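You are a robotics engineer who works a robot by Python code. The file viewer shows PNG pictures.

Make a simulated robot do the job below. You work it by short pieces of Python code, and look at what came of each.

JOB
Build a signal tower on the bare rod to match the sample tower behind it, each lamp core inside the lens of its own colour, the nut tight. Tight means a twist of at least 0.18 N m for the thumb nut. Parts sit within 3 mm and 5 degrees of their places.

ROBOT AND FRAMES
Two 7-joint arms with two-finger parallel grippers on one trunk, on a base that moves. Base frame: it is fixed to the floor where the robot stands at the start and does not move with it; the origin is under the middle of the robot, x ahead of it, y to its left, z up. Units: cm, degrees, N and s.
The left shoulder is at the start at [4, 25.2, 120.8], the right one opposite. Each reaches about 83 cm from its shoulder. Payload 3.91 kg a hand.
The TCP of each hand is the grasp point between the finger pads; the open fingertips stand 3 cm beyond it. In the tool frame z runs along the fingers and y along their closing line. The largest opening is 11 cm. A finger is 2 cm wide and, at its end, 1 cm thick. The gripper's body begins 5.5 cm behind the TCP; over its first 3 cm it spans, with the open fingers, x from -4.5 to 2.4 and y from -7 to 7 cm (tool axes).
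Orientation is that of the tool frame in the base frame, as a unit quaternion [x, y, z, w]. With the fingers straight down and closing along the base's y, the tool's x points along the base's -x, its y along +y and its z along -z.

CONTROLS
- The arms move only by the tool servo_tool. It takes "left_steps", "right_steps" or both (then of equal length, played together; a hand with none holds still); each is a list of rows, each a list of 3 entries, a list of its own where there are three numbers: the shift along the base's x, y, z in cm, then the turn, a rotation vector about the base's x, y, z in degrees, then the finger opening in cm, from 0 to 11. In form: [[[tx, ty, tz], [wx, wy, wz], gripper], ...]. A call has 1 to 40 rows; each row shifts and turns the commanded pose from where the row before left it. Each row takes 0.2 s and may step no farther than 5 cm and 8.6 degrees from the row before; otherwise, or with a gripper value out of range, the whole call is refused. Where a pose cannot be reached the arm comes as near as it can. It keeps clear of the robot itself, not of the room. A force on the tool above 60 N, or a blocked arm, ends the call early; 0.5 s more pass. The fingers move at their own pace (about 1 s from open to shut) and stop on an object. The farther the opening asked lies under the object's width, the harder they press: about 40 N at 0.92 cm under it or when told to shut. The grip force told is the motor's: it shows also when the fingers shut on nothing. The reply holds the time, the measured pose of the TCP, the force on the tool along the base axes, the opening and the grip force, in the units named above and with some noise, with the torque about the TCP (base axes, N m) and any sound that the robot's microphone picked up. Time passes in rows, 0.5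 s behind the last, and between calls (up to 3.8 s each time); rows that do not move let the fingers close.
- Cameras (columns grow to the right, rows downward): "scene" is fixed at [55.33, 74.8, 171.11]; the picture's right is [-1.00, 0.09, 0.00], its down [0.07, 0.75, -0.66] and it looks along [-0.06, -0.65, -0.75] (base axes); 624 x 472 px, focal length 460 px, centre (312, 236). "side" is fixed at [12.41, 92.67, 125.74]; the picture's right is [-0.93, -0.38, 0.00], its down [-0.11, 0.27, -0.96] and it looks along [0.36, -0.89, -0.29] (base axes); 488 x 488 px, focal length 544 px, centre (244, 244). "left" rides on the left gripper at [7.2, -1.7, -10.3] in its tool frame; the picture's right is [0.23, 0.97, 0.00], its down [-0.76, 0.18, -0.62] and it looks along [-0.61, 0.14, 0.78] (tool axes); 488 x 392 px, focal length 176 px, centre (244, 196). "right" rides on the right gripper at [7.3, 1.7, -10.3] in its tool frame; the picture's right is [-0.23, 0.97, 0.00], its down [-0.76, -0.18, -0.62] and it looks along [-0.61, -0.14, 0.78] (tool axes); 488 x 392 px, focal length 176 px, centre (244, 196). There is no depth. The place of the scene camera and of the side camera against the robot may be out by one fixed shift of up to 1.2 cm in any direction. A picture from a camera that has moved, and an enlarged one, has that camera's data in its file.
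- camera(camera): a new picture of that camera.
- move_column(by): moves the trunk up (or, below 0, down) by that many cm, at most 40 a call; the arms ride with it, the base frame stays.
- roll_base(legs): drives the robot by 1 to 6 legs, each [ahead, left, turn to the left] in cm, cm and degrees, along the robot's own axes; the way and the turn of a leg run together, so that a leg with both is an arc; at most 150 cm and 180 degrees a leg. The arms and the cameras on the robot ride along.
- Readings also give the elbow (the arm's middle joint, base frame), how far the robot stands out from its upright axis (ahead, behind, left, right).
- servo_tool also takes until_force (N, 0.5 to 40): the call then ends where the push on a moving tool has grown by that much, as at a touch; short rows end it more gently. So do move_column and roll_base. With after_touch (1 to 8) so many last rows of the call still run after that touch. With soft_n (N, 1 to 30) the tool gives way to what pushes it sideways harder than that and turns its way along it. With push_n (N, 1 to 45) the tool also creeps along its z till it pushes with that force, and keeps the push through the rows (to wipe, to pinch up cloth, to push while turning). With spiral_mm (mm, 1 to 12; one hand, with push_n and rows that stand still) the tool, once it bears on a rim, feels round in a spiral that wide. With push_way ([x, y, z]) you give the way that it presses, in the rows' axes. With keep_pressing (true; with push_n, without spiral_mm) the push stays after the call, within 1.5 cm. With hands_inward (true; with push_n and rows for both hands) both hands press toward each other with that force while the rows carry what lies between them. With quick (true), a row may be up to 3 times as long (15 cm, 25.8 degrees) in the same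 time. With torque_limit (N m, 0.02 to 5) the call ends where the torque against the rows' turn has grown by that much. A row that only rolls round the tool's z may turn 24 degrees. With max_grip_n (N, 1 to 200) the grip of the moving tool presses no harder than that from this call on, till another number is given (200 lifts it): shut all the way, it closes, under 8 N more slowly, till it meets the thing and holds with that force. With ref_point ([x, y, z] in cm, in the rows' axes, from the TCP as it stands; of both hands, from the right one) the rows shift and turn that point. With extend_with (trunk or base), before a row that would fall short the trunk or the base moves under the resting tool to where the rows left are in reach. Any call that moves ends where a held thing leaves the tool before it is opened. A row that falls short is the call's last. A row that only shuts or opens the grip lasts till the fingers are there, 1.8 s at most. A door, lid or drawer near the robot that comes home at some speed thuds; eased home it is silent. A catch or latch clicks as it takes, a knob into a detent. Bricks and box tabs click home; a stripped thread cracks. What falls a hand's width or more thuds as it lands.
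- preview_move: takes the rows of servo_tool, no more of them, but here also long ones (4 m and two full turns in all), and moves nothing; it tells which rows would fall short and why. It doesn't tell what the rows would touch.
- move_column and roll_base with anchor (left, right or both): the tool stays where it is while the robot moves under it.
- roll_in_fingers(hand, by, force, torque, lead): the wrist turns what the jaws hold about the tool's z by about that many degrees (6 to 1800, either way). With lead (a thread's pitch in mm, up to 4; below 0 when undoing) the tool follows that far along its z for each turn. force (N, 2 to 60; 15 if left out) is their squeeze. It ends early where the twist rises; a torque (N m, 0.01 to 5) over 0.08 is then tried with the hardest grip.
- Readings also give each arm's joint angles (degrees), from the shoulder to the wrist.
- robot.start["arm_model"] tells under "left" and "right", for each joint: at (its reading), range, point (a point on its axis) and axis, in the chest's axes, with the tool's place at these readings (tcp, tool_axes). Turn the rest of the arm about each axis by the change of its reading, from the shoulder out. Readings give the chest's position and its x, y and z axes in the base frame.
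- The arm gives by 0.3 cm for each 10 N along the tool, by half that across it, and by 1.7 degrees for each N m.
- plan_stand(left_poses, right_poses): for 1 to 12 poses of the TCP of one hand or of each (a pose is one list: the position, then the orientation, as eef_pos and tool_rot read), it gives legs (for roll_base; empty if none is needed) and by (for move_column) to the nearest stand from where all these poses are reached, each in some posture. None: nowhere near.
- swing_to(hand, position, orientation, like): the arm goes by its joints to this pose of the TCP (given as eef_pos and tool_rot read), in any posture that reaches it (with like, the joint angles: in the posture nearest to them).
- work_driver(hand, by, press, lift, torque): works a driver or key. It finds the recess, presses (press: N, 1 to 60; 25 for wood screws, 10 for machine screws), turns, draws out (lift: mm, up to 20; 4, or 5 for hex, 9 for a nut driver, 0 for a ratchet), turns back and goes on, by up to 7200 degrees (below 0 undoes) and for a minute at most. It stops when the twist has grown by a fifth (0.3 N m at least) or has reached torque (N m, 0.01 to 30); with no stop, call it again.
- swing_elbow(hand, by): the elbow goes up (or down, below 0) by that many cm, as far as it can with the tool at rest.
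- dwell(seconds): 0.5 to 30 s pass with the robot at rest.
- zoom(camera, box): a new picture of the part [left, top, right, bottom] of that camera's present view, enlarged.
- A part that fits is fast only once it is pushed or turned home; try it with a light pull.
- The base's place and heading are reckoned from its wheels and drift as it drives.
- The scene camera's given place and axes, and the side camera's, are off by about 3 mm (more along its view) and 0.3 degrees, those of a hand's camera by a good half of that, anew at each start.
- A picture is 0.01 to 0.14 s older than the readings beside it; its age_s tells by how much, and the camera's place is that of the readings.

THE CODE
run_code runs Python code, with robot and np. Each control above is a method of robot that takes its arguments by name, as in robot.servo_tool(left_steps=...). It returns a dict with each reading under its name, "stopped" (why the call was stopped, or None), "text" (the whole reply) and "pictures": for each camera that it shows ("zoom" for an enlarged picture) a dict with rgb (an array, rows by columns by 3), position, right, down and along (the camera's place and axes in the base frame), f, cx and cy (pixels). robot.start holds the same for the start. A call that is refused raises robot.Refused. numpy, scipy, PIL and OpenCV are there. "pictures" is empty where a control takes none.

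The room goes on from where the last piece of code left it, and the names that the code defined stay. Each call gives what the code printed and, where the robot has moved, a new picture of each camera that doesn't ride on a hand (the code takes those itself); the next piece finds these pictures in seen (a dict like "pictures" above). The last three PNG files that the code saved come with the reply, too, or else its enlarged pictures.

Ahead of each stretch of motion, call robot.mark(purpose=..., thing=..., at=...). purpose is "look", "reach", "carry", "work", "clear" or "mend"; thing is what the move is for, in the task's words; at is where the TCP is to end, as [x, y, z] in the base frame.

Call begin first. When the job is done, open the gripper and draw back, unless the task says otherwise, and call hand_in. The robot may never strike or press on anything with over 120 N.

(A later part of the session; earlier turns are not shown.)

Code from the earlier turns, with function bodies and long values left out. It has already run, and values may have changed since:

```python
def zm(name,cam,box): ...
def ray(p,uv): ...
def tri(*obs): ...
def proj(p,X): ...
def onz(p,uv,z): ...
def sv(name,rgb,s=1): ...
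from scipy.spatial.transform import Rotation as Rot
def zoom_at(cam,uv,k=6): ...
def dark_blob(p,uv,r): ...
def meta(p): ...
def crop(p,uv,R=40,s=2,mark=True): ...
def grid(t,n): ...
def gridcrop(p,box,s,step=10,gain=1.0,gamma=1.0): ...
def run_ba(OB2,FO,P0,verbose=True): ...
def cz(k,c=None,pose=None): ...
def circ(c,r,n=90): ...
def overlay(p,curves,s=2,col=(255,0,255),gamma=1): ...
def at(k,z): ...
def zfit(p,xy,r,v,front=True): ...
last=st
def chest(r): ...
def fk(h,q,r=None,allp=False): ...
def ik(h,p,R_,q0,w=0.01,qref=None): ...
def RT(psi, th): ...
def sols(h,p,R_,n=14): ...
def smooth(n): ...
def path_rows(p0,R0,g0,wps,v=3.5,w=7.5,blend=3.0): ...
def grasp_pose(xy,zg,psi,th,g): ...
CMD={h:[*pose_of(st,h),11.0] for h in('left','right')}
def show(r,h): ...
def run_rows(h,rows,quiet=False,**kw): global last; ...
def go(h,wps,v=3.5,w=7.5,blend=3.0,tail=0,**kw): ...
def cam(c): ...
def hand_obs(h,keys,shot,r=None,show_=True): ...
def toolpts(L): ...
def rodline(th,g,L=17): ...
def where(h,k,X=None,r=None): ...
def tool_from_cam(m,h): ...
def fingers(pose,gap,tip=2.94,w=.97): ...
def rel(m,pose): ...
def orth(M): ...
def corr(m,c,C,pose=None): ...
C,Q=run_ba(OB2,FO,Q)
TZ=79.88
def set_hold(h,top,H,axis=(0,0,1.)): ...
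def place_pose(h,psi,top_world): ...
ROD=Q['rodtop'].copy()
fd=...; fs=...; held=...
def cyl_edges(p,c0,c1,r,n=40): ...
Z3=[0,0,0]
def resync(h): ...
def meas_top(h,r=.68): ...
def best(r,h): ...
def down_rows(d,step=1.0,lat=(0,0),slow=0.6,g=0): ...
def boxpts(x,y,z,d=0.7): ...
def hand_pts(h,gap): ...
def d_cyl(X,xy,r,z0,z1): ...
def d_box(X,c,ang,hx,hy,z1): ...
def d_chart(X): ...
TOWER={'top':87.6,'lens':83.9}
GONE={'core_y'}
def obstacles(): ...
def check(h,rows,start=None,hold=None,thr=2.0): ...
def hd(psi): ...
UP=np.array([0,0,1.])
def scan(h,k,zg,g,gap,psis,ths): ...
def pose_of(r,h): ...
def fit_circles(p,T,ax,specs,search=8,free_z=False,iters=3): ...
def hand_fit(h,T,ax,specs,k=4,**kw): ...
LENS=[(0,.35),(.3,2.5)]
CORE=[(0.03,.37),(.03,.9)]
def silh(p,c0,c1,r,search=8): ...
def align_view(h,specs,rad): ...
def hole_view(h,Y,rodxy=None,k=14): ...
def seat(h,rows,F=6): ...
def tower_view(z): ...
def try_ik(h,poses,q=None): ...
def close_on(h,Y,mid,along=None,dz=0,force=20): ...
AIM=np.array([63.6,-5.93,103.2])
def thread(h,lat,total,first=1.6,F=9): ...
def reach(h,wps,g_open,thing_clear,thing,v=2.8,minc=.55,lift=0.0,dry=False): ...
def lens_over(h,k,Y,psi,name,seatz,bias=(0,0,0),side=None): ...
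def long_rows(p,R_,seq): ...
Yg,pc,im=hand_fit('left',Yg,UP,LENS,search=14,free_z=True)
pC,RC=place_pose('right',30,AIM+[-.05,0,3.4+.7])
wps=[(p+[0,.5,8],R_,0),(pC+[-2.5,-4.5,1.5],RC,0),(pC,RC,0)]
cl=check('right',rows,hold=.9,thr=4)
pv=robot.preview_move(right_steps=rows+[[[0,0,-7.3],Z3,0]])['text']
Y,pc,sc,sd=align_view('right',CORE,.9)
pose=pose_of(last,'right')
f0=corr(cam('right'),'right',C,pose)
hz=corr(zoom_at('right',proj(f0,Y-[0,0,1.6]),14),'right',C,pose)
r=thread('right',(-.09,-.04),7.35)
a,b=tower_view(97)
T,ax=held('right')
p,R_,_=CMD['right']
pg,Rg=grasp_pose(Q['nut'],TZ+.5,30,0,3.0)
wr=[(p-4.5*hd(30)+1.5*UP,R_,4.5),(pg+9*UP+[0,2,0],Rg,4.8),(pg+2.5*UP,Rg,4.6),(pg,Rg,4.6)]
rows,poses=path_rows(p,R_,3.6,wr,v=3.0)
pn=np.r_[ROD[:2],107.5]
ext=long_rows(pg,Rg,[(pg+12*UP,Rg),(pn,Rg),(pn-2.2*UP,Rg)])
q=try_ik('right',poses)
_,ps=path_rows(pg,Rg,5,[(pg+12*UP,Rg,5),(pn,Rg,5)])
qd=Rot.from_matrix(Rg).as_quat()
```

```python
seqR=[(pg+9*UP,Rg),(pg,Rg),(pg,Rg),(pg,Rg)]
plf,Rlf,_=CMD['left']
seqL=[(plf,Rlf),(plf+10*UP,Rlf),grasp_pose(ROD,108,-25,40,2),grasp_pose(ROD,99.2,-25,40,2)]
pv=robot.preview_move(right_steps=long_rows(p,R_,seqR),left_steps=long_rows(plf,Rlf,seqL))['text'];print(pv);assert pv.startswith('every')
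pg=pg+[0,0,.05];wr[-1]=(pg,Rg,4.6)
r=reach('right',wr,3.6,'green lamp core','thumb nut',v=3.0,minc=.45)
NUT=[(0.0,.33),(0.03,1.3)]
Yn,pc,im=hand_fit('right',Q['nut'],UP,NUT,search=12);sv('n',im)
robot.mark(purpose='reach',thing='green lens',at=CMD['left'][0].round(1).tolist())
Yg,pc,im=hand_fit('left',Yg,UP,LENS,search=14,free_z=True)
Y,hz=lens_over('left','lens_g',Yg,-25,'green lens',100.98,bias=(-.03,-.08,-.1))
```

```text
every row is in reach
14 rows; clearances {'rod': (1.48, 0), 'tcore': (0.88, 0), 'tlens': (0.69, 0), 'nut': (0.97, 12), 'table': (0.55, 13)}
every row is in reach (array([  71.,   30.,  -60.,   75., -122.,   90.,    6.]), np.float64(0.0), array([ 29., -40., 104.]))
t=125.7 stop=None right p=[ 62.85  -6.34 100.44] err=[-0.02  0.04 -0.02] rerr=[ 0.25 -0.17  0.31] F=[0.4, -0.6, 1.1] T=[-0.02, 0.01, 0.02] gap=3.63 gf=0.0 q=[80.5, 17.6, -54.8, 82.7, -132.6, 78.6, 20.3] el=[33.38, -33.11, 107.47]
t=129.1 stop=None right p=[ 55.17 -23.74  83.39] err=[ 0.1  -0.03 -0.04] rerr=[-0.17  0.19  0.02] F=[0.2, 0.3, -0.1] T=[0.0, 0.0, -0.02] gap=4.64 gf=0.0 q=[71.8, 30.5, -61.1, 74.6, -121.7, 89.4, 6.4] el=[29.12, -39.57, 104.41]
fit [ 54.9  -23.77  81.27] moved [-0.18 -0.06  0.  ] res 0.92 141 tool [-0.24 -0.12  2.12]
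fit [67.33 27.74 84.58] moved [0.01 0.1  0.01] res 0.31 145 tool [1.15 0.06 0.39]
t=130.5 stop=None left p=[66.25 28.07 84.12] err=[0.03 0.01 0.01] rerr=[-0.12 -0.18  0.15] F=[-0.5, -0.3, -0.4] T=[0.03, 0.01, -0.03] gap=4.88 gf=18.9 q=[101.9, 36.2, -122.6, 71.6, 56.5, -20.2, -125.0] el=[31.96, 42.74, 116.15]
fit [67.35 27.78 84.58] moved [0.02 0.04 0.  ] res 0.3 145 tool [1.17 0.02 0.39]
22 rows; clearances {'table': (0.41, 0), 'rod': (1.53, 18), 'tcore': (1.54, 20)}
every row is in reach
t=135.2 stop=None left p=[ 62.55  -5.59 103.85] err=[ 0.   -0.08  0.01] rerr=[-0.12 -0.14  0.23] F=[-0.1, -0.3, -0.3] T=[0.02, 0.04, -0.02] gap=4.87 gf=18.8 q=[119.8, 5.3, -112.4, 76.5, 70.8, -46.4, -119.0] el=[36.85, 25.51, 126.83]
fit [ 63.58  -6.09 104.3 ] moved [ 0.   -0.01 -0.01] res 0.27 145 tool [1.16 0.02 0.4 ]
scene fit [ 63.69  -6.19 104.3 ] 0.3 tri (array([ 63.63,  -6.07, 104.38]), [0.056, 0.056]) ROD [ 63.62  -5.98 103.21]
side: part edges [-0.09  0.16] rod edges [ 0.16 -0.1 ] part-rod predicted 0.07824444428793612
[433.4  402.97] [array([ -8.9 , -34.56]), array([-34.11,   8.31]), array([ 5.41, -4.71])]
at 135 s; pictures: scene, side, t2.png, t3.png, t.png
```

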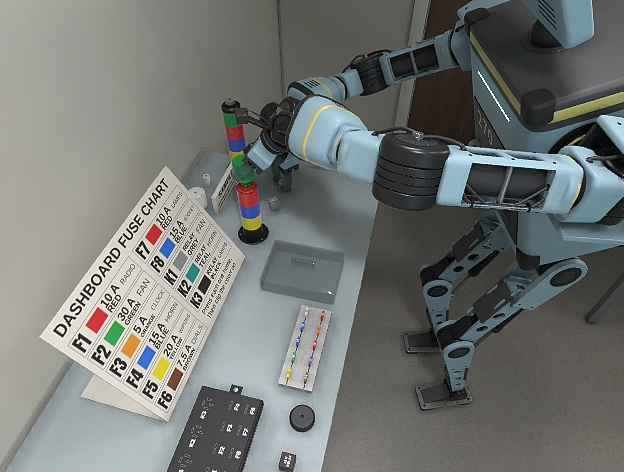

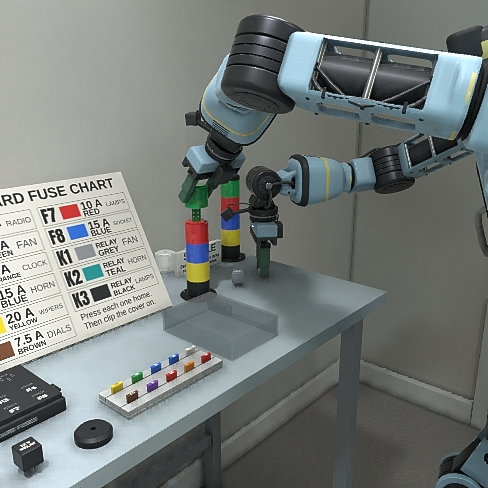

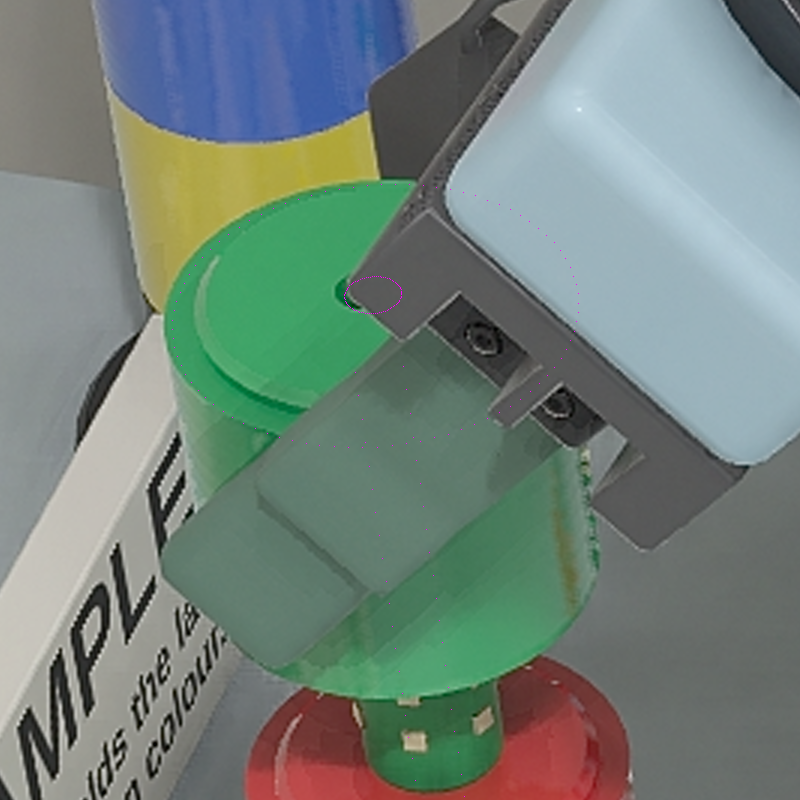

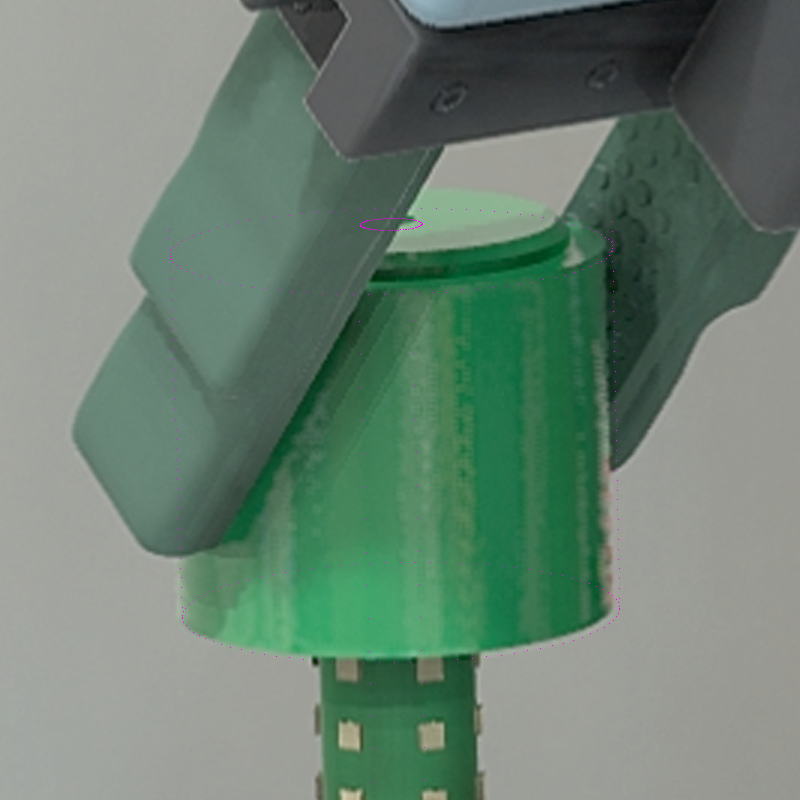

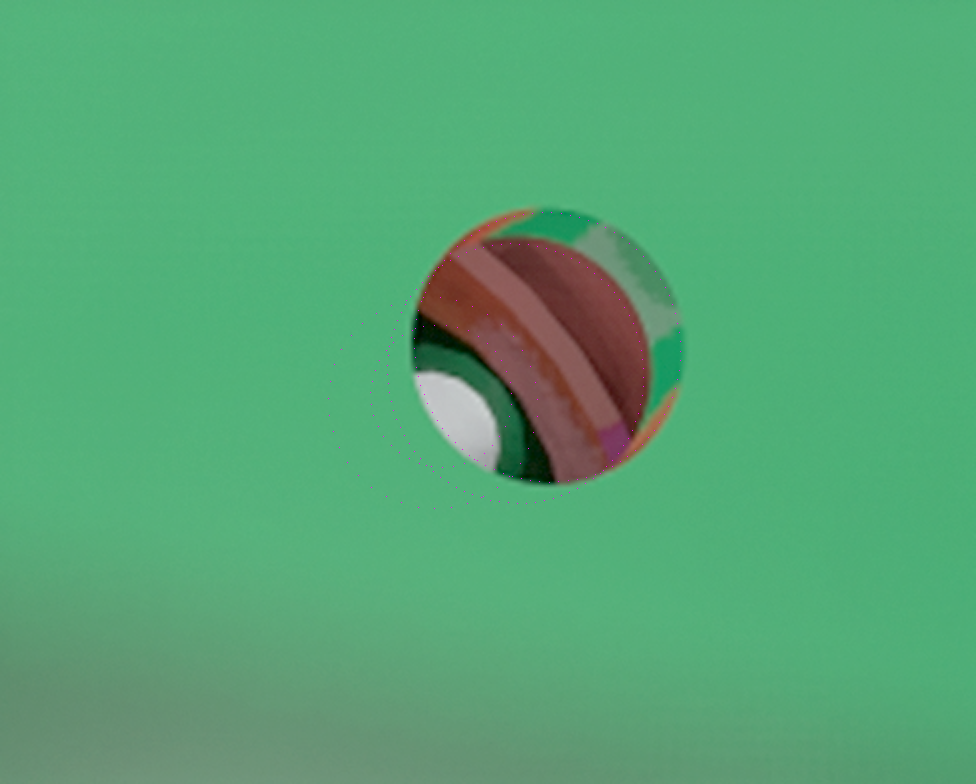

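```python
r=thread('left',(-.06,.16),3.65,F=7)
a,b=tower_view(98);
```

```text
t=138.4 stop=stopped in row 11 (left hand): the force on the tool changed by as much as was asked; the commanded pose now lies on the row's line, as far along as the tool got left p=[ 62.53  -5.4  100.64] err=[ 0.05 -0.05  0.45] rerr=[-0.12 -0.14  0.23] F=[-0.9, 0.1, 0.4] T=[0.01, -0.03, 0.0] gap=4.87 gf=19.1 q=[118.5, 4.8, -114.9, 76.6, 67.7, -44.0, -115.9] el=[37.35, 25.19, 124.97]
(array([ 63.56,  -5.9 , 101.08]), array([-0.,  0.,  1.]))
at 138 s; pictures: scene, side, t2.png, t3.png
```

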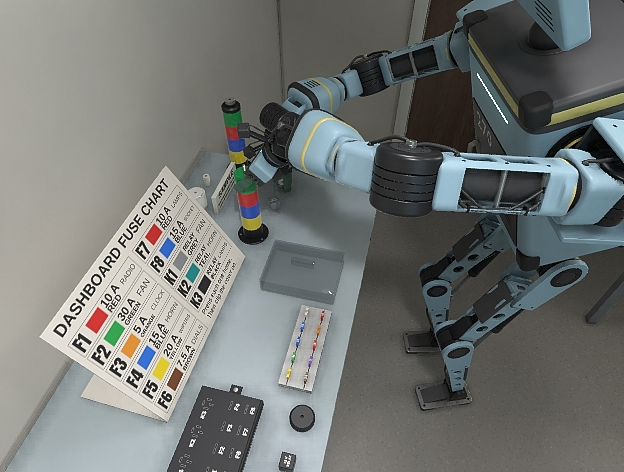

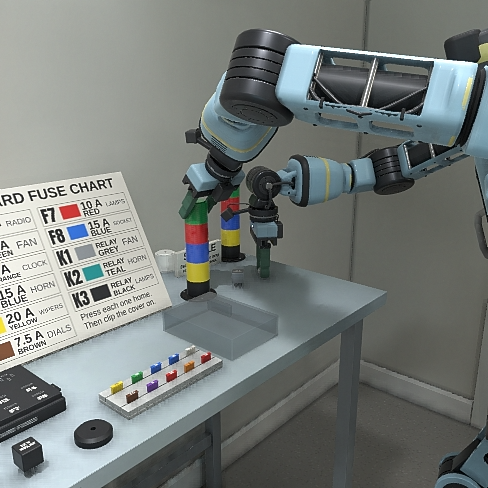

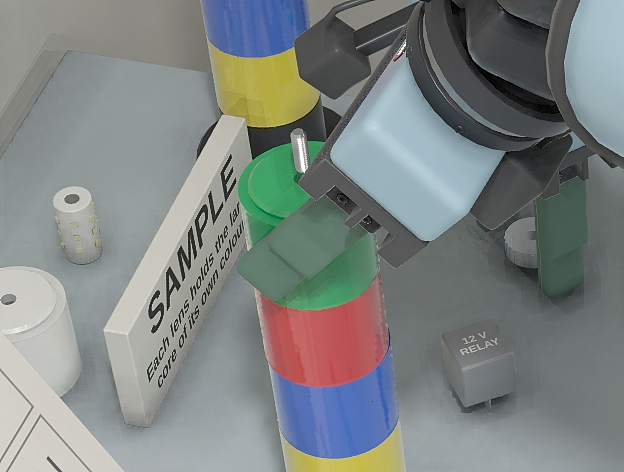

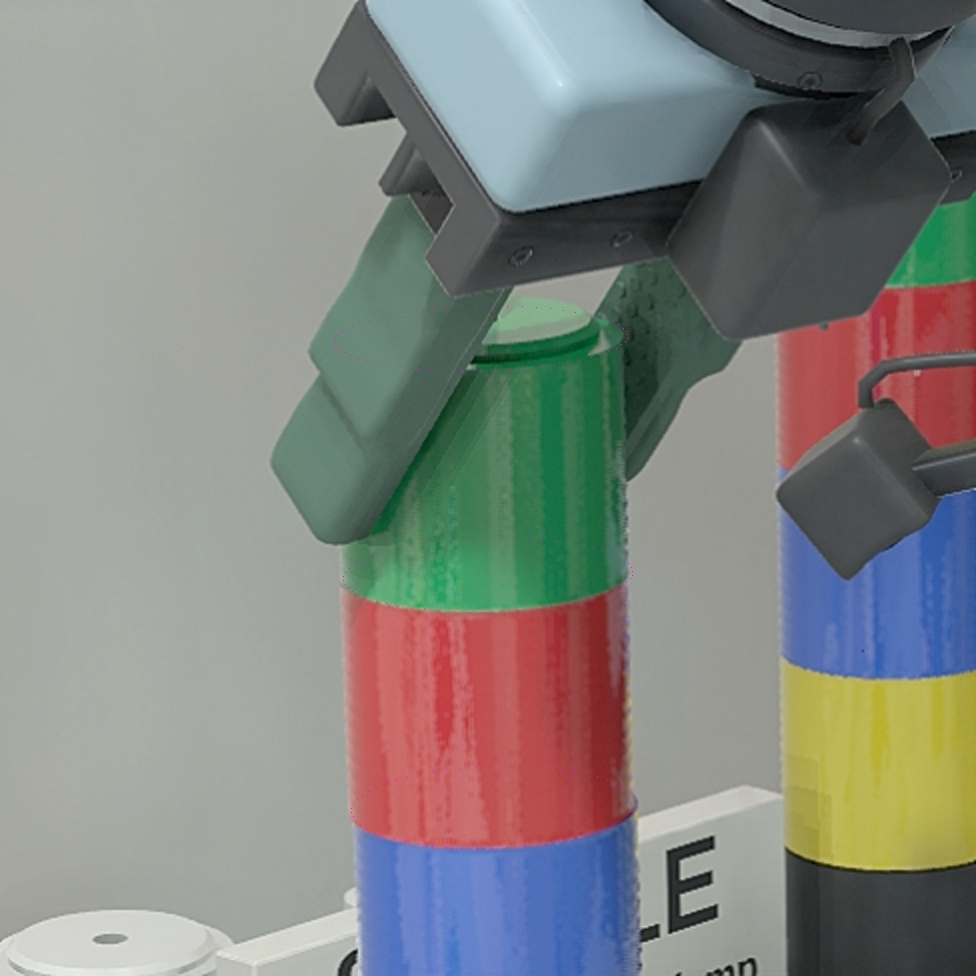

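```python
TOWER.update(top=100.9,lens=100.68)
p,R_,_=CMD['left']
def cap_pose(xy,clear,psi,th=18,fw=.65):
    R__=RT(psi,th);return np.r_[xy[0],xy[1],TZ+clear]-fw*hd(psi)-R__@[-1,0,3],R__
pg,Rg=cap_pose(Q['cap'],.5,-10)
wl=[(p-4.5*hd(-25)+3*UP,R_,7),(pg+9*UP+[0,-3,0],Rg,7.0),(pg+3*UP,Rg,6.8),(pg,Rg,6.8)]
r=reach('left',wl,6.8,'green lens','black cap',v=3.6,minc=.4)
CAP=[(0,.35),(0,2.1),(.4,2.5)]
Yc,pc,im=hand_fit('left',Q['cap'],UP,CAP,search=10,free_z=True);sv('t',overlay(pc,[circ(Yc-[0,0,d],r_) for d,r_ in CAP],gamma=.6))
pose=pose_of(last,'left')
sd=corr(zoom_at('side',proj(fd,Q['cap']+[0,0,1])),'side',C);sv('t2',overlay(sd,[fingers(pose,6.8+.14),circ(Q['cap']-[0,0,.4],2.5)],gamma=.7))
```

```text
20 rows; clearances {'tlens': (0.66, 2), 'strip': (0.26, 19), 'cap': (0.9, 18), 'table': (0.5, 19), 'relay2': (1.59, 19)}
every row is in reach (array([ 113.,   56., -132.,   85.,   89.,  -35., -159.]), np.float64(0.0), array([ 24.,  52., 120.]))
Traceback (most recent call last):
  File "code65", line 7, in <module>
    r=reach('left',wl,6.8,'green lens','black cap',v=3.6,minc=.4)
  File "code48", line 6, in reach
    assert min(v_[0] for v_ in cl.values())>minc and pv.startswith('every')
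           ^^^^^^^^^^^^^^^^^^^^^^^^^^^^^^^^^^^^^^^^^^^^^^^^^^^^^^^^^^^^^^^^
AssertionError
at 138 s; pictures: scene, side
```

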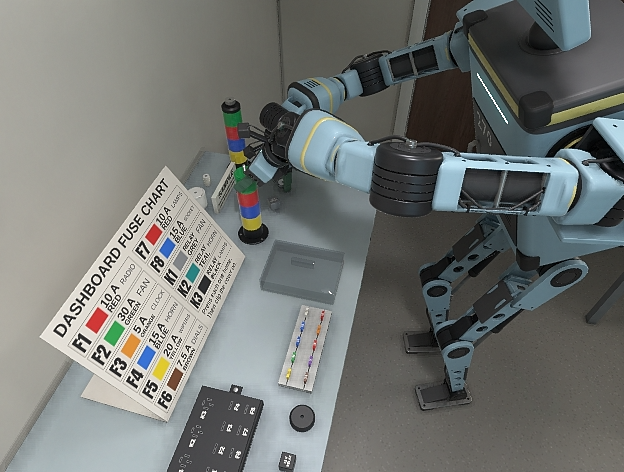

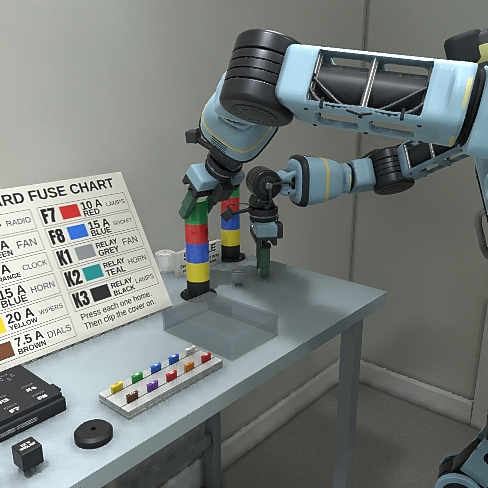

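```python
pg,Rg=cap_pose(Q['cap'],.5,25)
wl=[(p-4.5*hd(-25)+3*UP,R_,7),(pg+9*UP+[0,-3,0],Rg,6.8),(pg+3*UP,Rg,6.6),(pg,Rg,6.6)]
r=reach('left',wl,6.8,'green lens','black cap',v=3.6,minc=.45)
CAP=[(0,.35),(0,2.1),(.4,2.5)]
Yc,pc,im=hand_fit('left',Q['cap'],UP,CAP,search=10,free_z=True);sv('t',overlay(pc,[circ(Yc-[0,0,d],r_) for d,r_ in CAP],gamma=.6))
pose=pose_of(last,'left')
sd=corr(zoom_at('side',proj(fd,Q['cap']+[0,0,1])),'side',C);sv('t2',overlay(sd,[fingers(pose,6.6+.14),circ(Q['cap']-[0,0,.4],2.5)],gamma=.7))
```

```text
20 rows; clearances {'tlens': (0.63, 2), 'strip': (0.59, 19), 'cap': (0.8, 18), 'table': (0.5, 19)}
every row is in reach (array([ 112.,   53., -131.,   87.,   73.,  -44., -109.]), np.float64(0.0), array([ 26.,  50., 120.]))
t=138.9 stop=None left p=[ 62.52  -5.41 100.58] err=[ 0.03 -0.06 -0.05] rerr=[-0.12 -0.14  0.23] F=[0.6, -0.7, -1.0] T=[-0.02, 0.02, -0.01] gap=6.75 gf=0.0 q=[118.4, 4.8, -114.9, 76.6, 67.7, -44.0, -115.8] el=[37.35, 25.19, 124.97]
t=143.5 stop=None left p=[53.97 42.82 83.25] err=[ 0.18  0.17 -0.29] rerr=[ 0.03 -0.15  0.14] F=[0.1, -0.2, 0.7] T=[-0.01, -0.02, -0.01] gap=6.64 gf=0.1 q=[106.2, 55.0, -122.0, 86.2, 70.6, -47.7, -110.9] el=[25.2, 51.0, 118.33]
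fit [54.33 42.85 81.23] moved [-0.03 -0.06  0.03] res 0.26 215 tool [-0.3   0.12  2.03]
at 144 s; pictures: scene, side, t.png, t2.png
```

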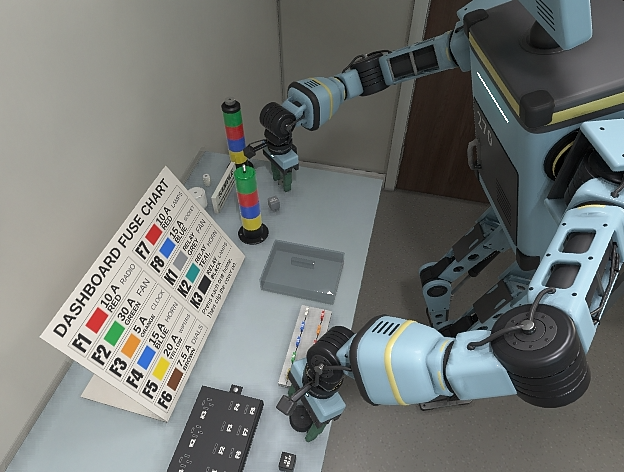

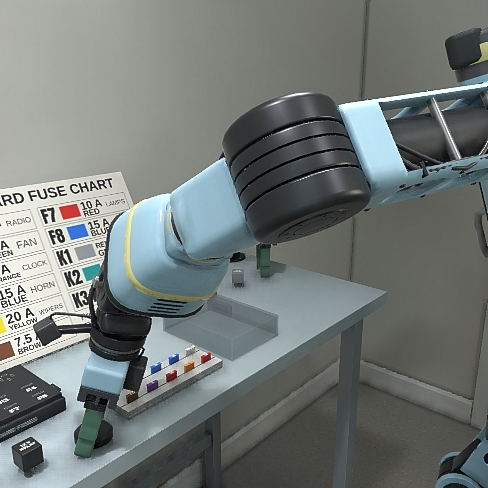

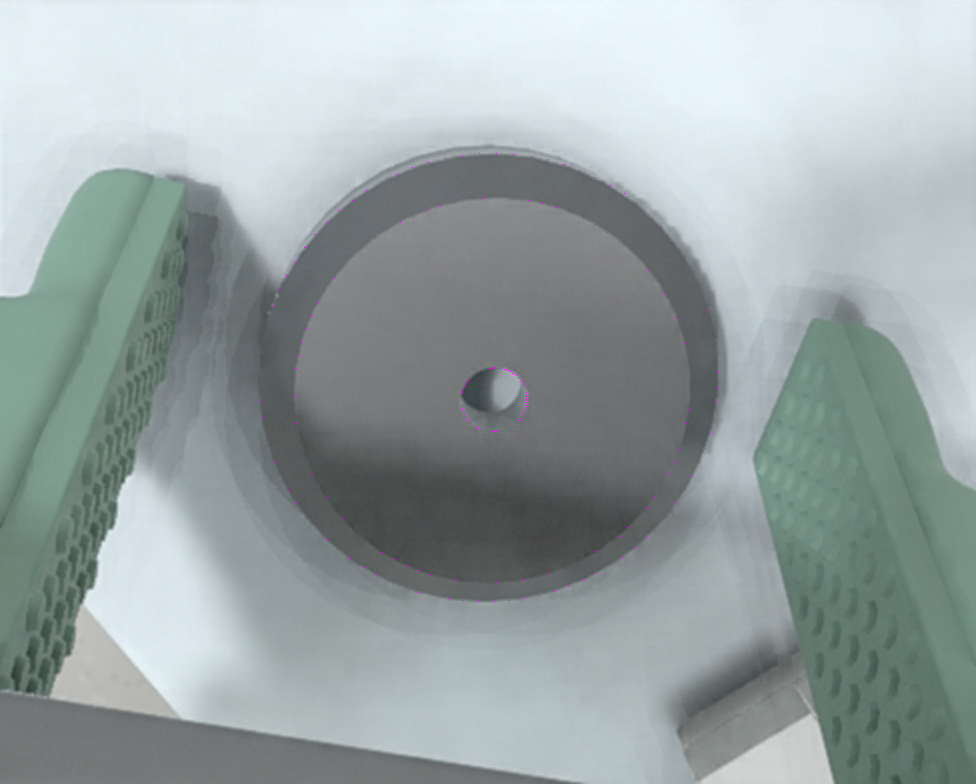

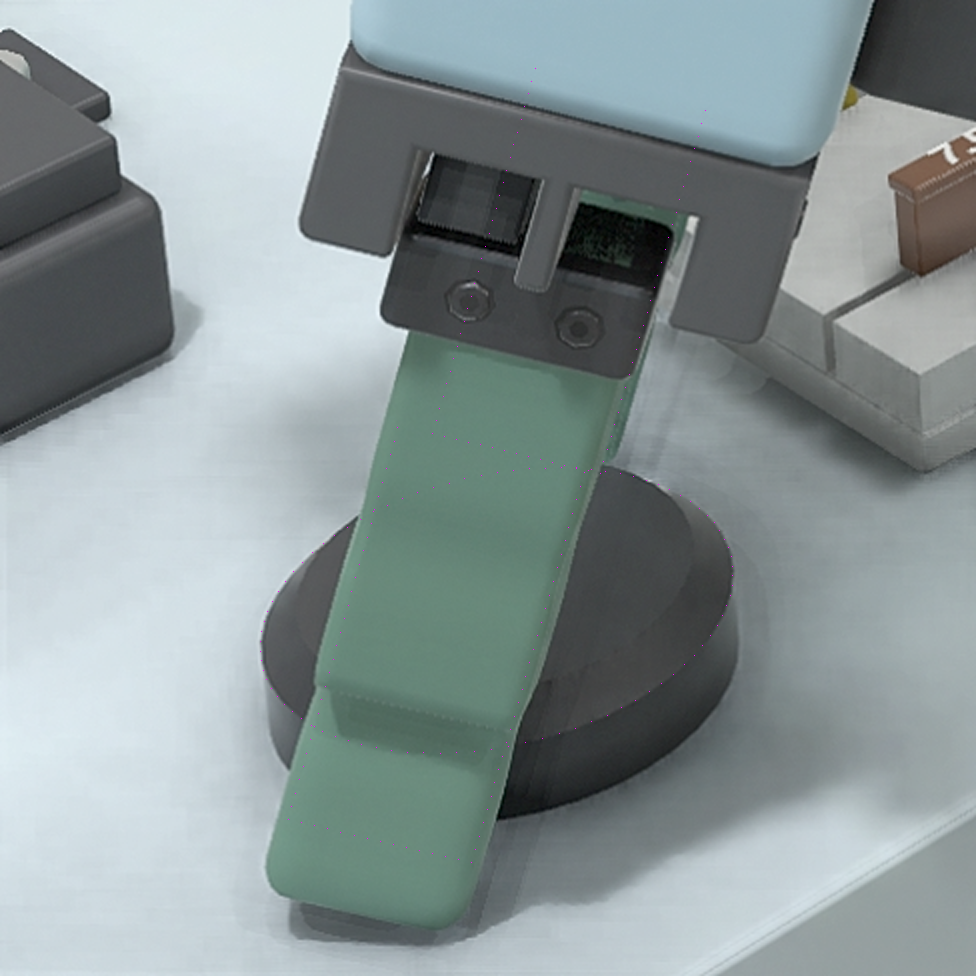

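```python
p_,R_=pose_of(last,'left');d=R_[:,1]*((Yc-p_)@R_[:,1])-.2*hd(25);d[2]=0
r=run_rows('left',[[d.tolist(),Z3,5.9],[Z3,Z3,0]],max_grip_n=20)
Yc,pc,im=hand_fit('left',Yc,UP,CAP,search=10,free_z=True)
assert 4.6<r['left_finger_gap']<5.1
set_hold('left',Yc,1.3);GONE.add('cap')
pC,RC=place_pose('left',-5,AIM+[-.08,-.05,1.3+.7])
p,R_,_=CMD['left']
wps=[(p+[0,-1,8],R_,0),(pC+[-1.5,6,1.6],RC,0),(pC,RC,0)]
rows,_=path_rows(*CMD['left'],wps,v=3.4)
cl=check('left',rows,hold=2.5,thr=4);pv=robot.preview_move(left_steps=rows+[[[0,0,-3.3],Z3,0]])['text'];print(pv)
sv('t',overlay(pc,[circ(Yc-[0,0,d],r_) for d,r_ in CAP],gamma=.6))
```

```text
t=144.8 stop=None left p=[53.85 42.6  83.37] err=[ 0.18  0.14 -0.17] rerr=[ 0.05 -0.26  0.14] F=[0.3, -0.5, -0.2] T=[-0.01, -0.04, -0.01] gap=4.8 gf=18.7 q=[106.3, 55.1, -121.9, 86.8, 70.1, -48.0, -110.3] el=[25.14, 50.84, 118.47]
fit [54.32 42.81 81.25] moved [-0.01 -0.04  0.02] res 0.27 215 tool [-0.17  0.01  2.18]
21 rows; clearances {'table': (0.51, 0), 'strip': (1.01, 0), 'relay2': (3.76, 0), 'rod': (1.27, 18), 'tlens': (2.92, 20), 'tcore': (3.3, 19)}
every row is in reach
at 145 s; pictures: scene, side, t.png
```

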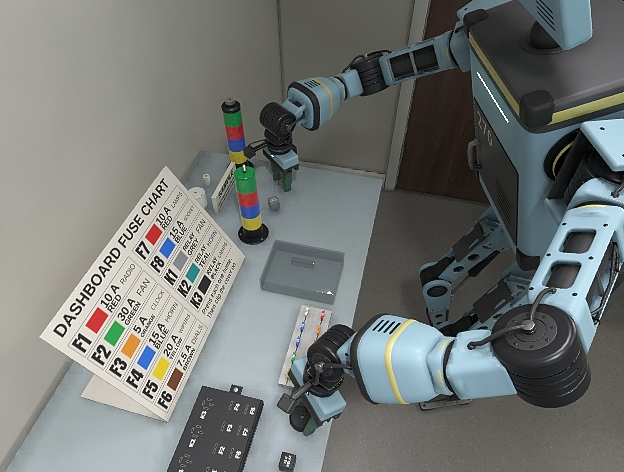

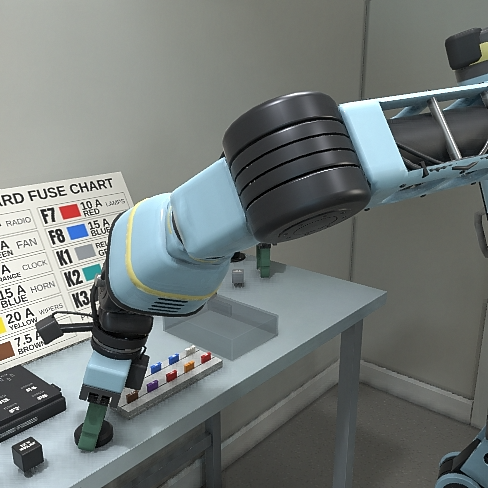

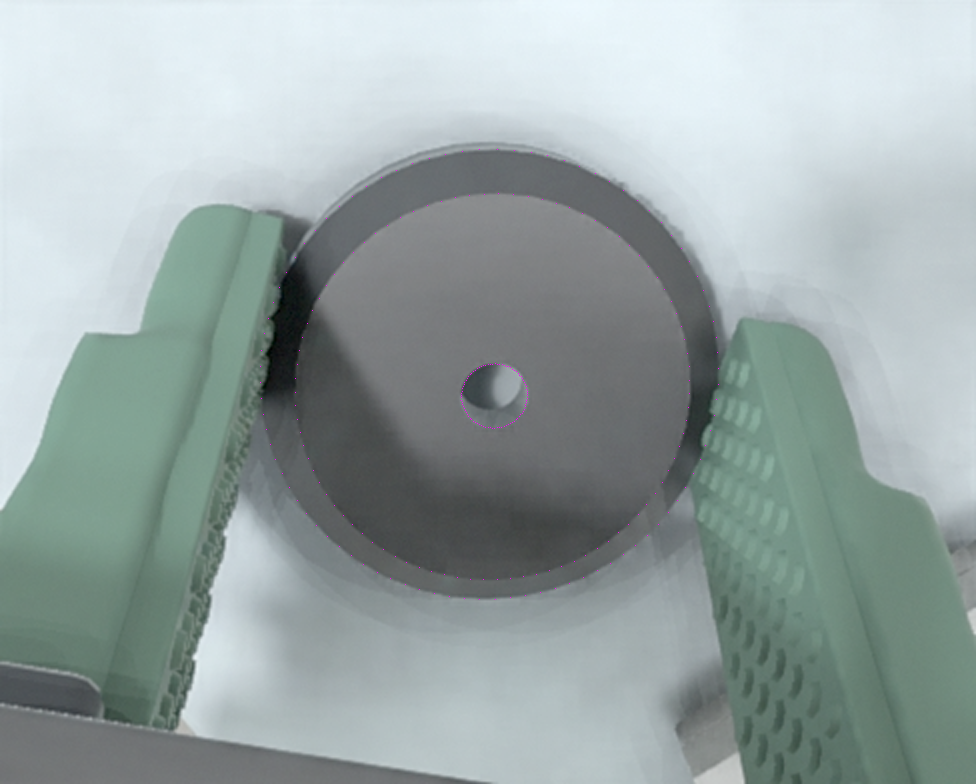

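```python
robot.mark(purpose='carry',thing='black cap',at=(pC-[0,0,3.2]).round(1).tolist())
r=go('left',wps,v=3.4,tail=1)
Y,pc,sc,sd=align_view('left',CAP,2.5)
pose=pose_of(last,'left');f0=corr(cam('left'),'left',C,pose);hz=corr(zoom_at('left',proj(f0,Y-[0,0,.8]),14),'left',C,pose)
T,ax=held('left')
sv('t',overlay(hz,[circ(Y,.35),circ(Y-1.0*ax,.35),circ(ROD,.2,40),circ(ROD-[0,0,.15],.3,40)],gamma=.6))
print(proj(hz,ROD)*2,proj(hz,ROD-[0,0,.15])*2,[(proj(hz,ROD+d)-proj(hz,ROD))*2 for d in np.eye(3)*.1])
```

```text
t=149.6 stop=None left p=[ 62.84  -5.89 107.22] err=[-0.17  0.03 -0.11] rerr=[-0.02 -0.41  0.35] F=[-0.1, -0.4, -0.2] T=[0.01, 0.0, 0.02] gap=4.8 gf=18.5 q=[119.3, -7.9, -102.1, 47.4, 92.4, -75.3, -128.7] el=[36.11, 17.8, 126.21]
fit [ 63.36  -5.94 105.08] moved [-0.    0.   -0.01] res 0.36 204 tool [-0.18  0.01  2.19]
scene fit [ 63.47  -6.09 105.08] 0.32 tri (array([ 63.43,  -5.92, 105.23]), [0.032, 0.032]) ROD [ 63.62  -5.98 103.21]
side: part edges [-0.09  0.03] rod edges [ 0.16 -0.13] part-rod predicted 0.22113862361732073
[491.64 255.78] [488.63 246.86] [array([  3.99, -29.17]), array([-29.28,  -3.57]), array([2.03, 6.03])]
at 150 s; pictures: scene, side, t2.png, t3.png, t.png
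```

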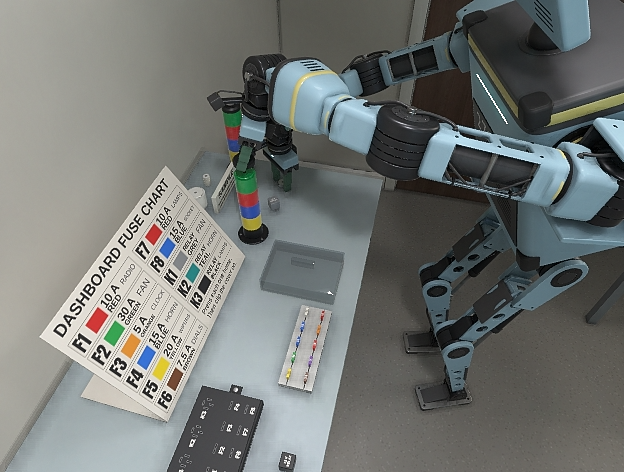

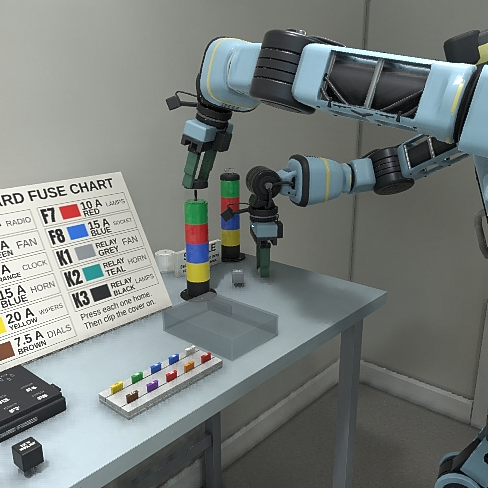

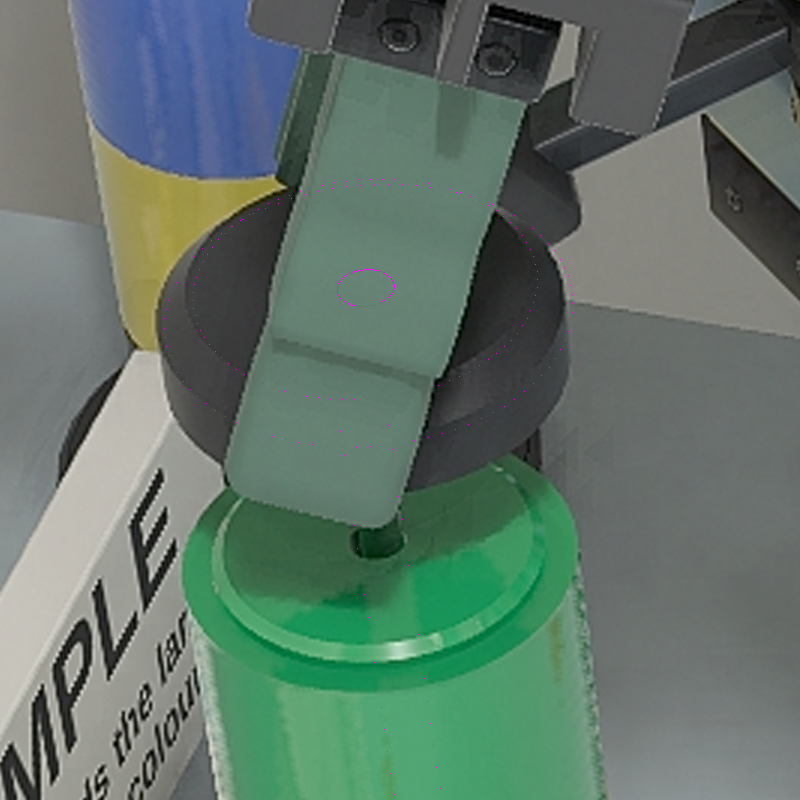

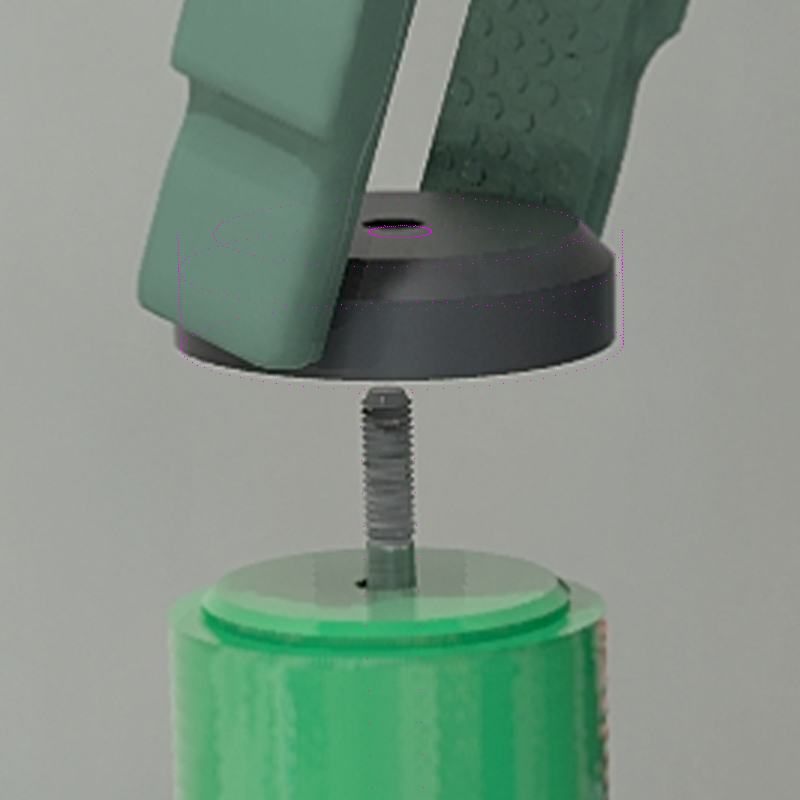

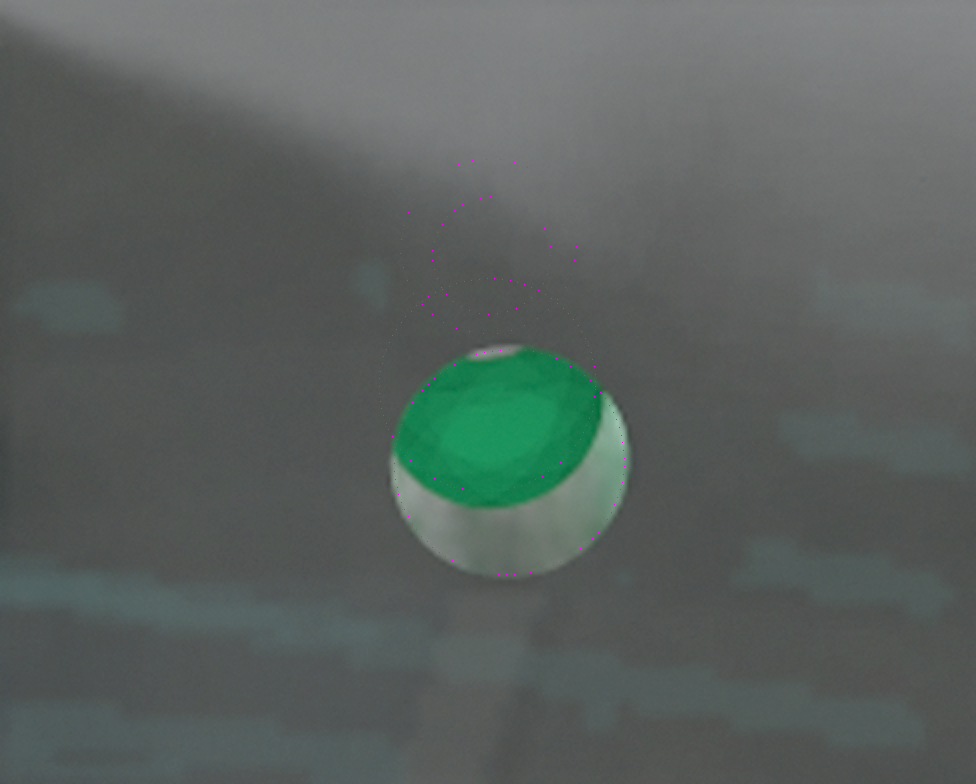

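```python
r=thread('left',(.16,-.04),3.45,first=1.9,F=7)
def top_view(z=102):
    a=corr(zoom_at('scene',proj(fs,np.r_[ROD[:2],z])),'scene',C);b=corr(zoom_at('side',proj(fd,np.r_[ROD[:2],z])+[12,0]),'side',C)
    cur=[circ(np.r_[ROD[:2],100.68],2.5,60),circ(np.r_[ROD[:2],101.98],2.1,60)]
    sv('t2',overlay(a,[],gamma=.7,s=3)[300:1100,550:1350]);sv('t3',overlay(b,cur,gamma=.7,s=3)[330:1130,100:1300]);return a,b
top_view();
```

```text
t=152.6 stop=stopped in row 11 (left hand): the force on the tool changed by as much as was asked; the commanded pose now lies on the row's line, as far along as the tool got left p=[ 63.14  -6.   104.09] err=[-0.02 -0.03  0.22] rerr=[0.21 0.05 0.5 ] F=[-2.2, 2.1, 0.2] T=[0.02, 0.07, -0.03] gap=4.77 gf=18.0 q=[116.2, -9.1, -104.2, 45.3, 92.1, -72.8, -129.2] el=[36.57, 17.15, 124.32]
(array([ 63.65,  -6.04, 101.96]), array([ 0., -0.,  1.]))
at 153 s; pictures: scene, side, t2.png, t3.png
```

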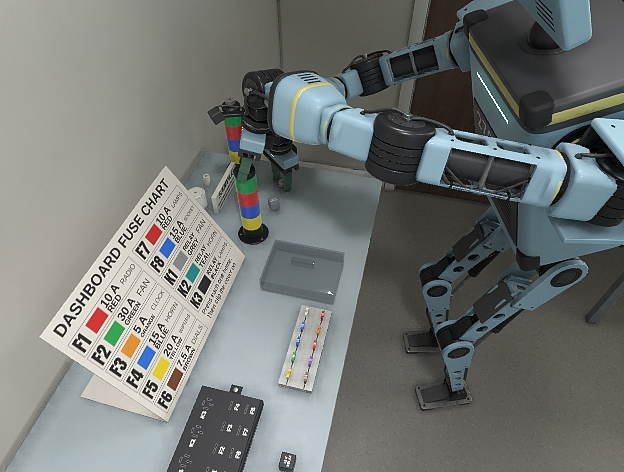

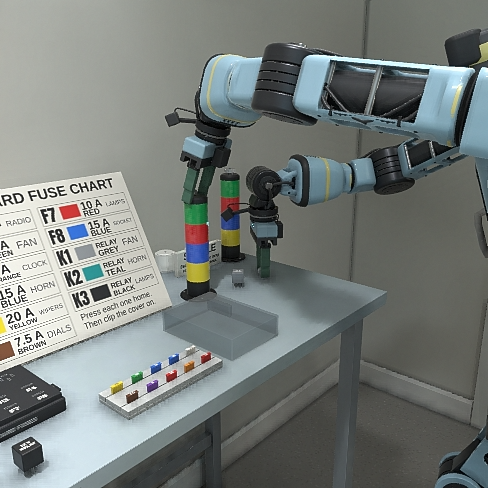

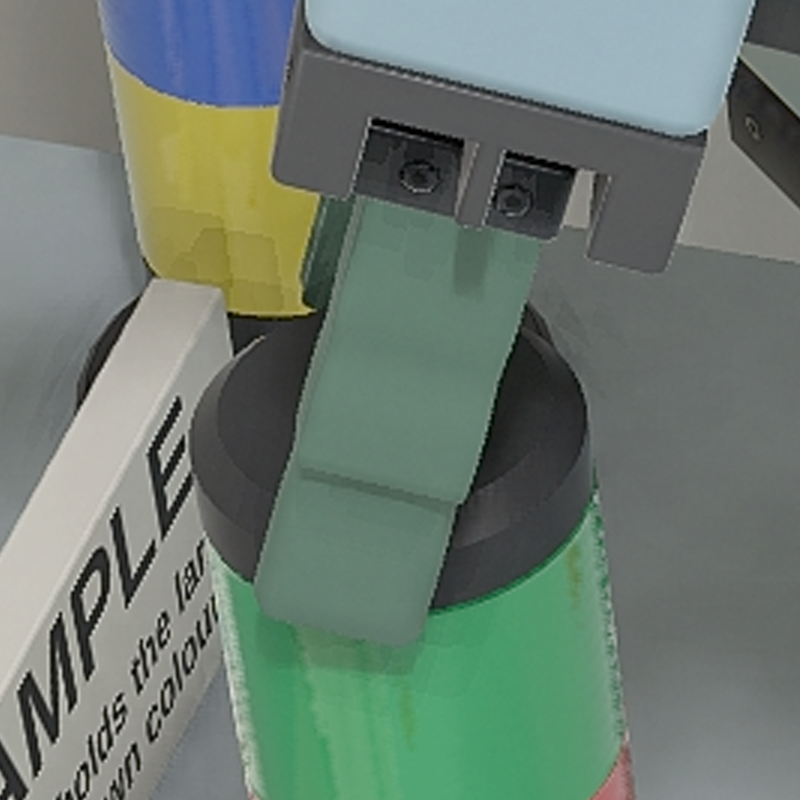

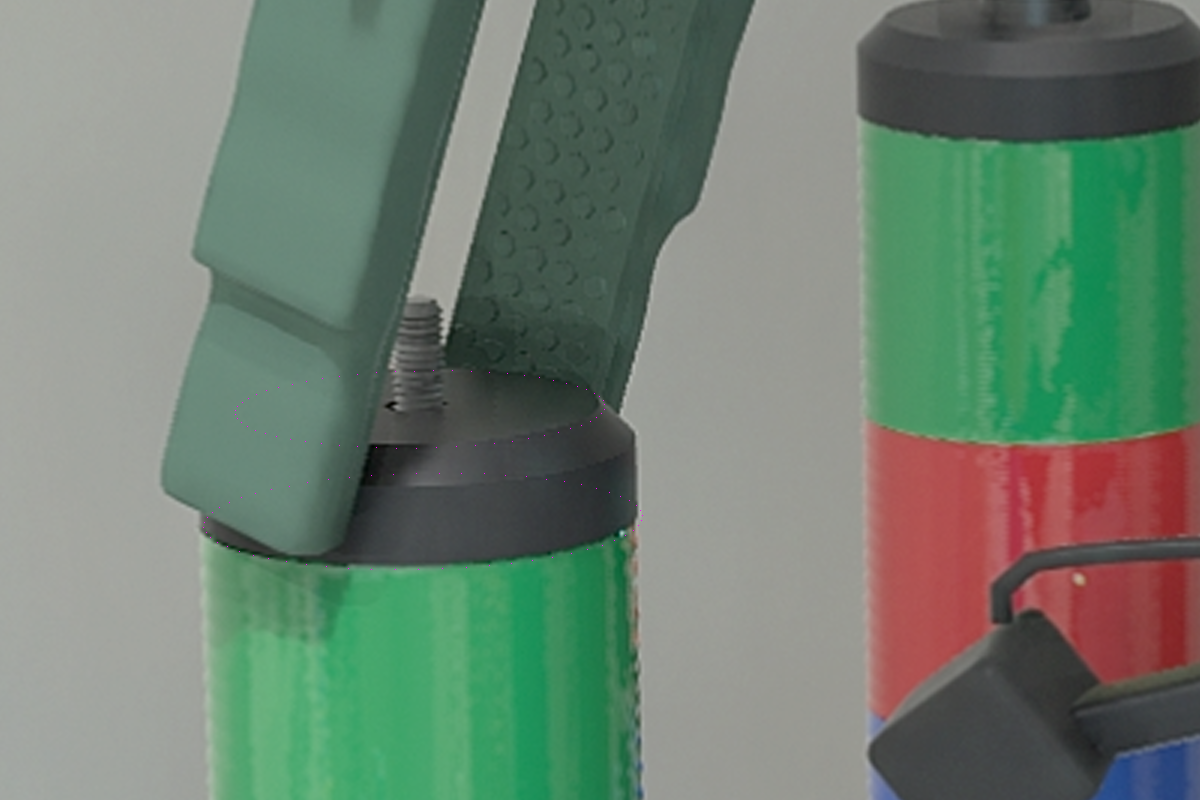

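```python
TOWER.update(top=101.9,lens=101.68)
p,R_,_=CMD['left']
pE=np.array([44,17,119.]);RE=RT(0,22)
wl=[(p+5*UP-1.5*hd(-5),R_,7),(pE,RE,7)]
rows,poses=path_rows(p,R_,6.8,wl,v=3.4);cl=check('left',rows,start=(p,R_,6.8))
pv=robot.preview_move(left_steps=rows)['text'];print(pv,try_ik('left',poses));assert pv.startswith('every') and min(v[0] for v in cl.values())>.6
robot.mark(purpose='clear',thing='black cap',at=pE.tolist())
run_rows('left',[[Z3,Z3,6.8]]);r=go('left',wl,v=3.4)
Yn,pc,im=hand_fit('right',Yn,UP,NUT,search=12);sv('t',im)
pose=pose_of(last,'right');print(pose[0])
sd=corr(zoom_at('side',proj(fd,Q['nut']+[0,0,1])),'side',C);sv('t2',overlay(sd,[fingers(pose,4.6+.14),circ(Q['nut'],1.3)],gamma=.7,s=3)[330:1130,330:1130])
sc=corr(zoom_at('scene',proj(fs,Q['nut']+[0,0,1])),'scene',C);sv('t3',overlay(sc,[fingers(pose,4.6+.14),circ(Q['nut'],1.3)],gamma=.7,s=3)[300:1100,550:1350])
```

```text
14 rows; clearances {'tlens': (0.88, 0)}
every row is in reach (array([ 142.,   43.,  -99.,  120.,   97.,  -85., -105.]), np.float64(0.0), array([ 26.,  46., 135.]))
t=153.3 stop=None left p=[ 63.21  -6.16 104.  ] err=[ 0.04 -0.2  -0.2 ] rerr=[-0.06 -0.07 -0.01] F=[-0.7, -0.6, 0.0] T=[0.03, 0.02, -0.01] gap=6.78 gf=0.0 q=[116.0, -9.2, -104.1, 45.1, 92.0, -72.4, -129.6] el=[36.46, 17.08, 124.16]
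t=156.5 stop=None left p=[ 43.85  16.97 118.84] err=[-0.15 -0.03 -0.16] rerr=[-0.18 -0.26 -0.27] F=[0.4, -0.1, 0.6] T=[-0.01, 0.01, 0.01] gap=6.98 gf=0.0 q=[141.7, 43.6, -99.4, 120.5, 96.1, -84.2, -104.2] el=[25.97, 46.09, 134.98]
fit [ 54.9  -23.72  81.27] moved [0.01 0.05 0.  ] res 0.78 139 tool [-0.22 -0.1   2.03]
[ 55.15 -23.68  83.3 ]
at 156 s; pictures: scene, side, t.png, t2.png, t3.png
```

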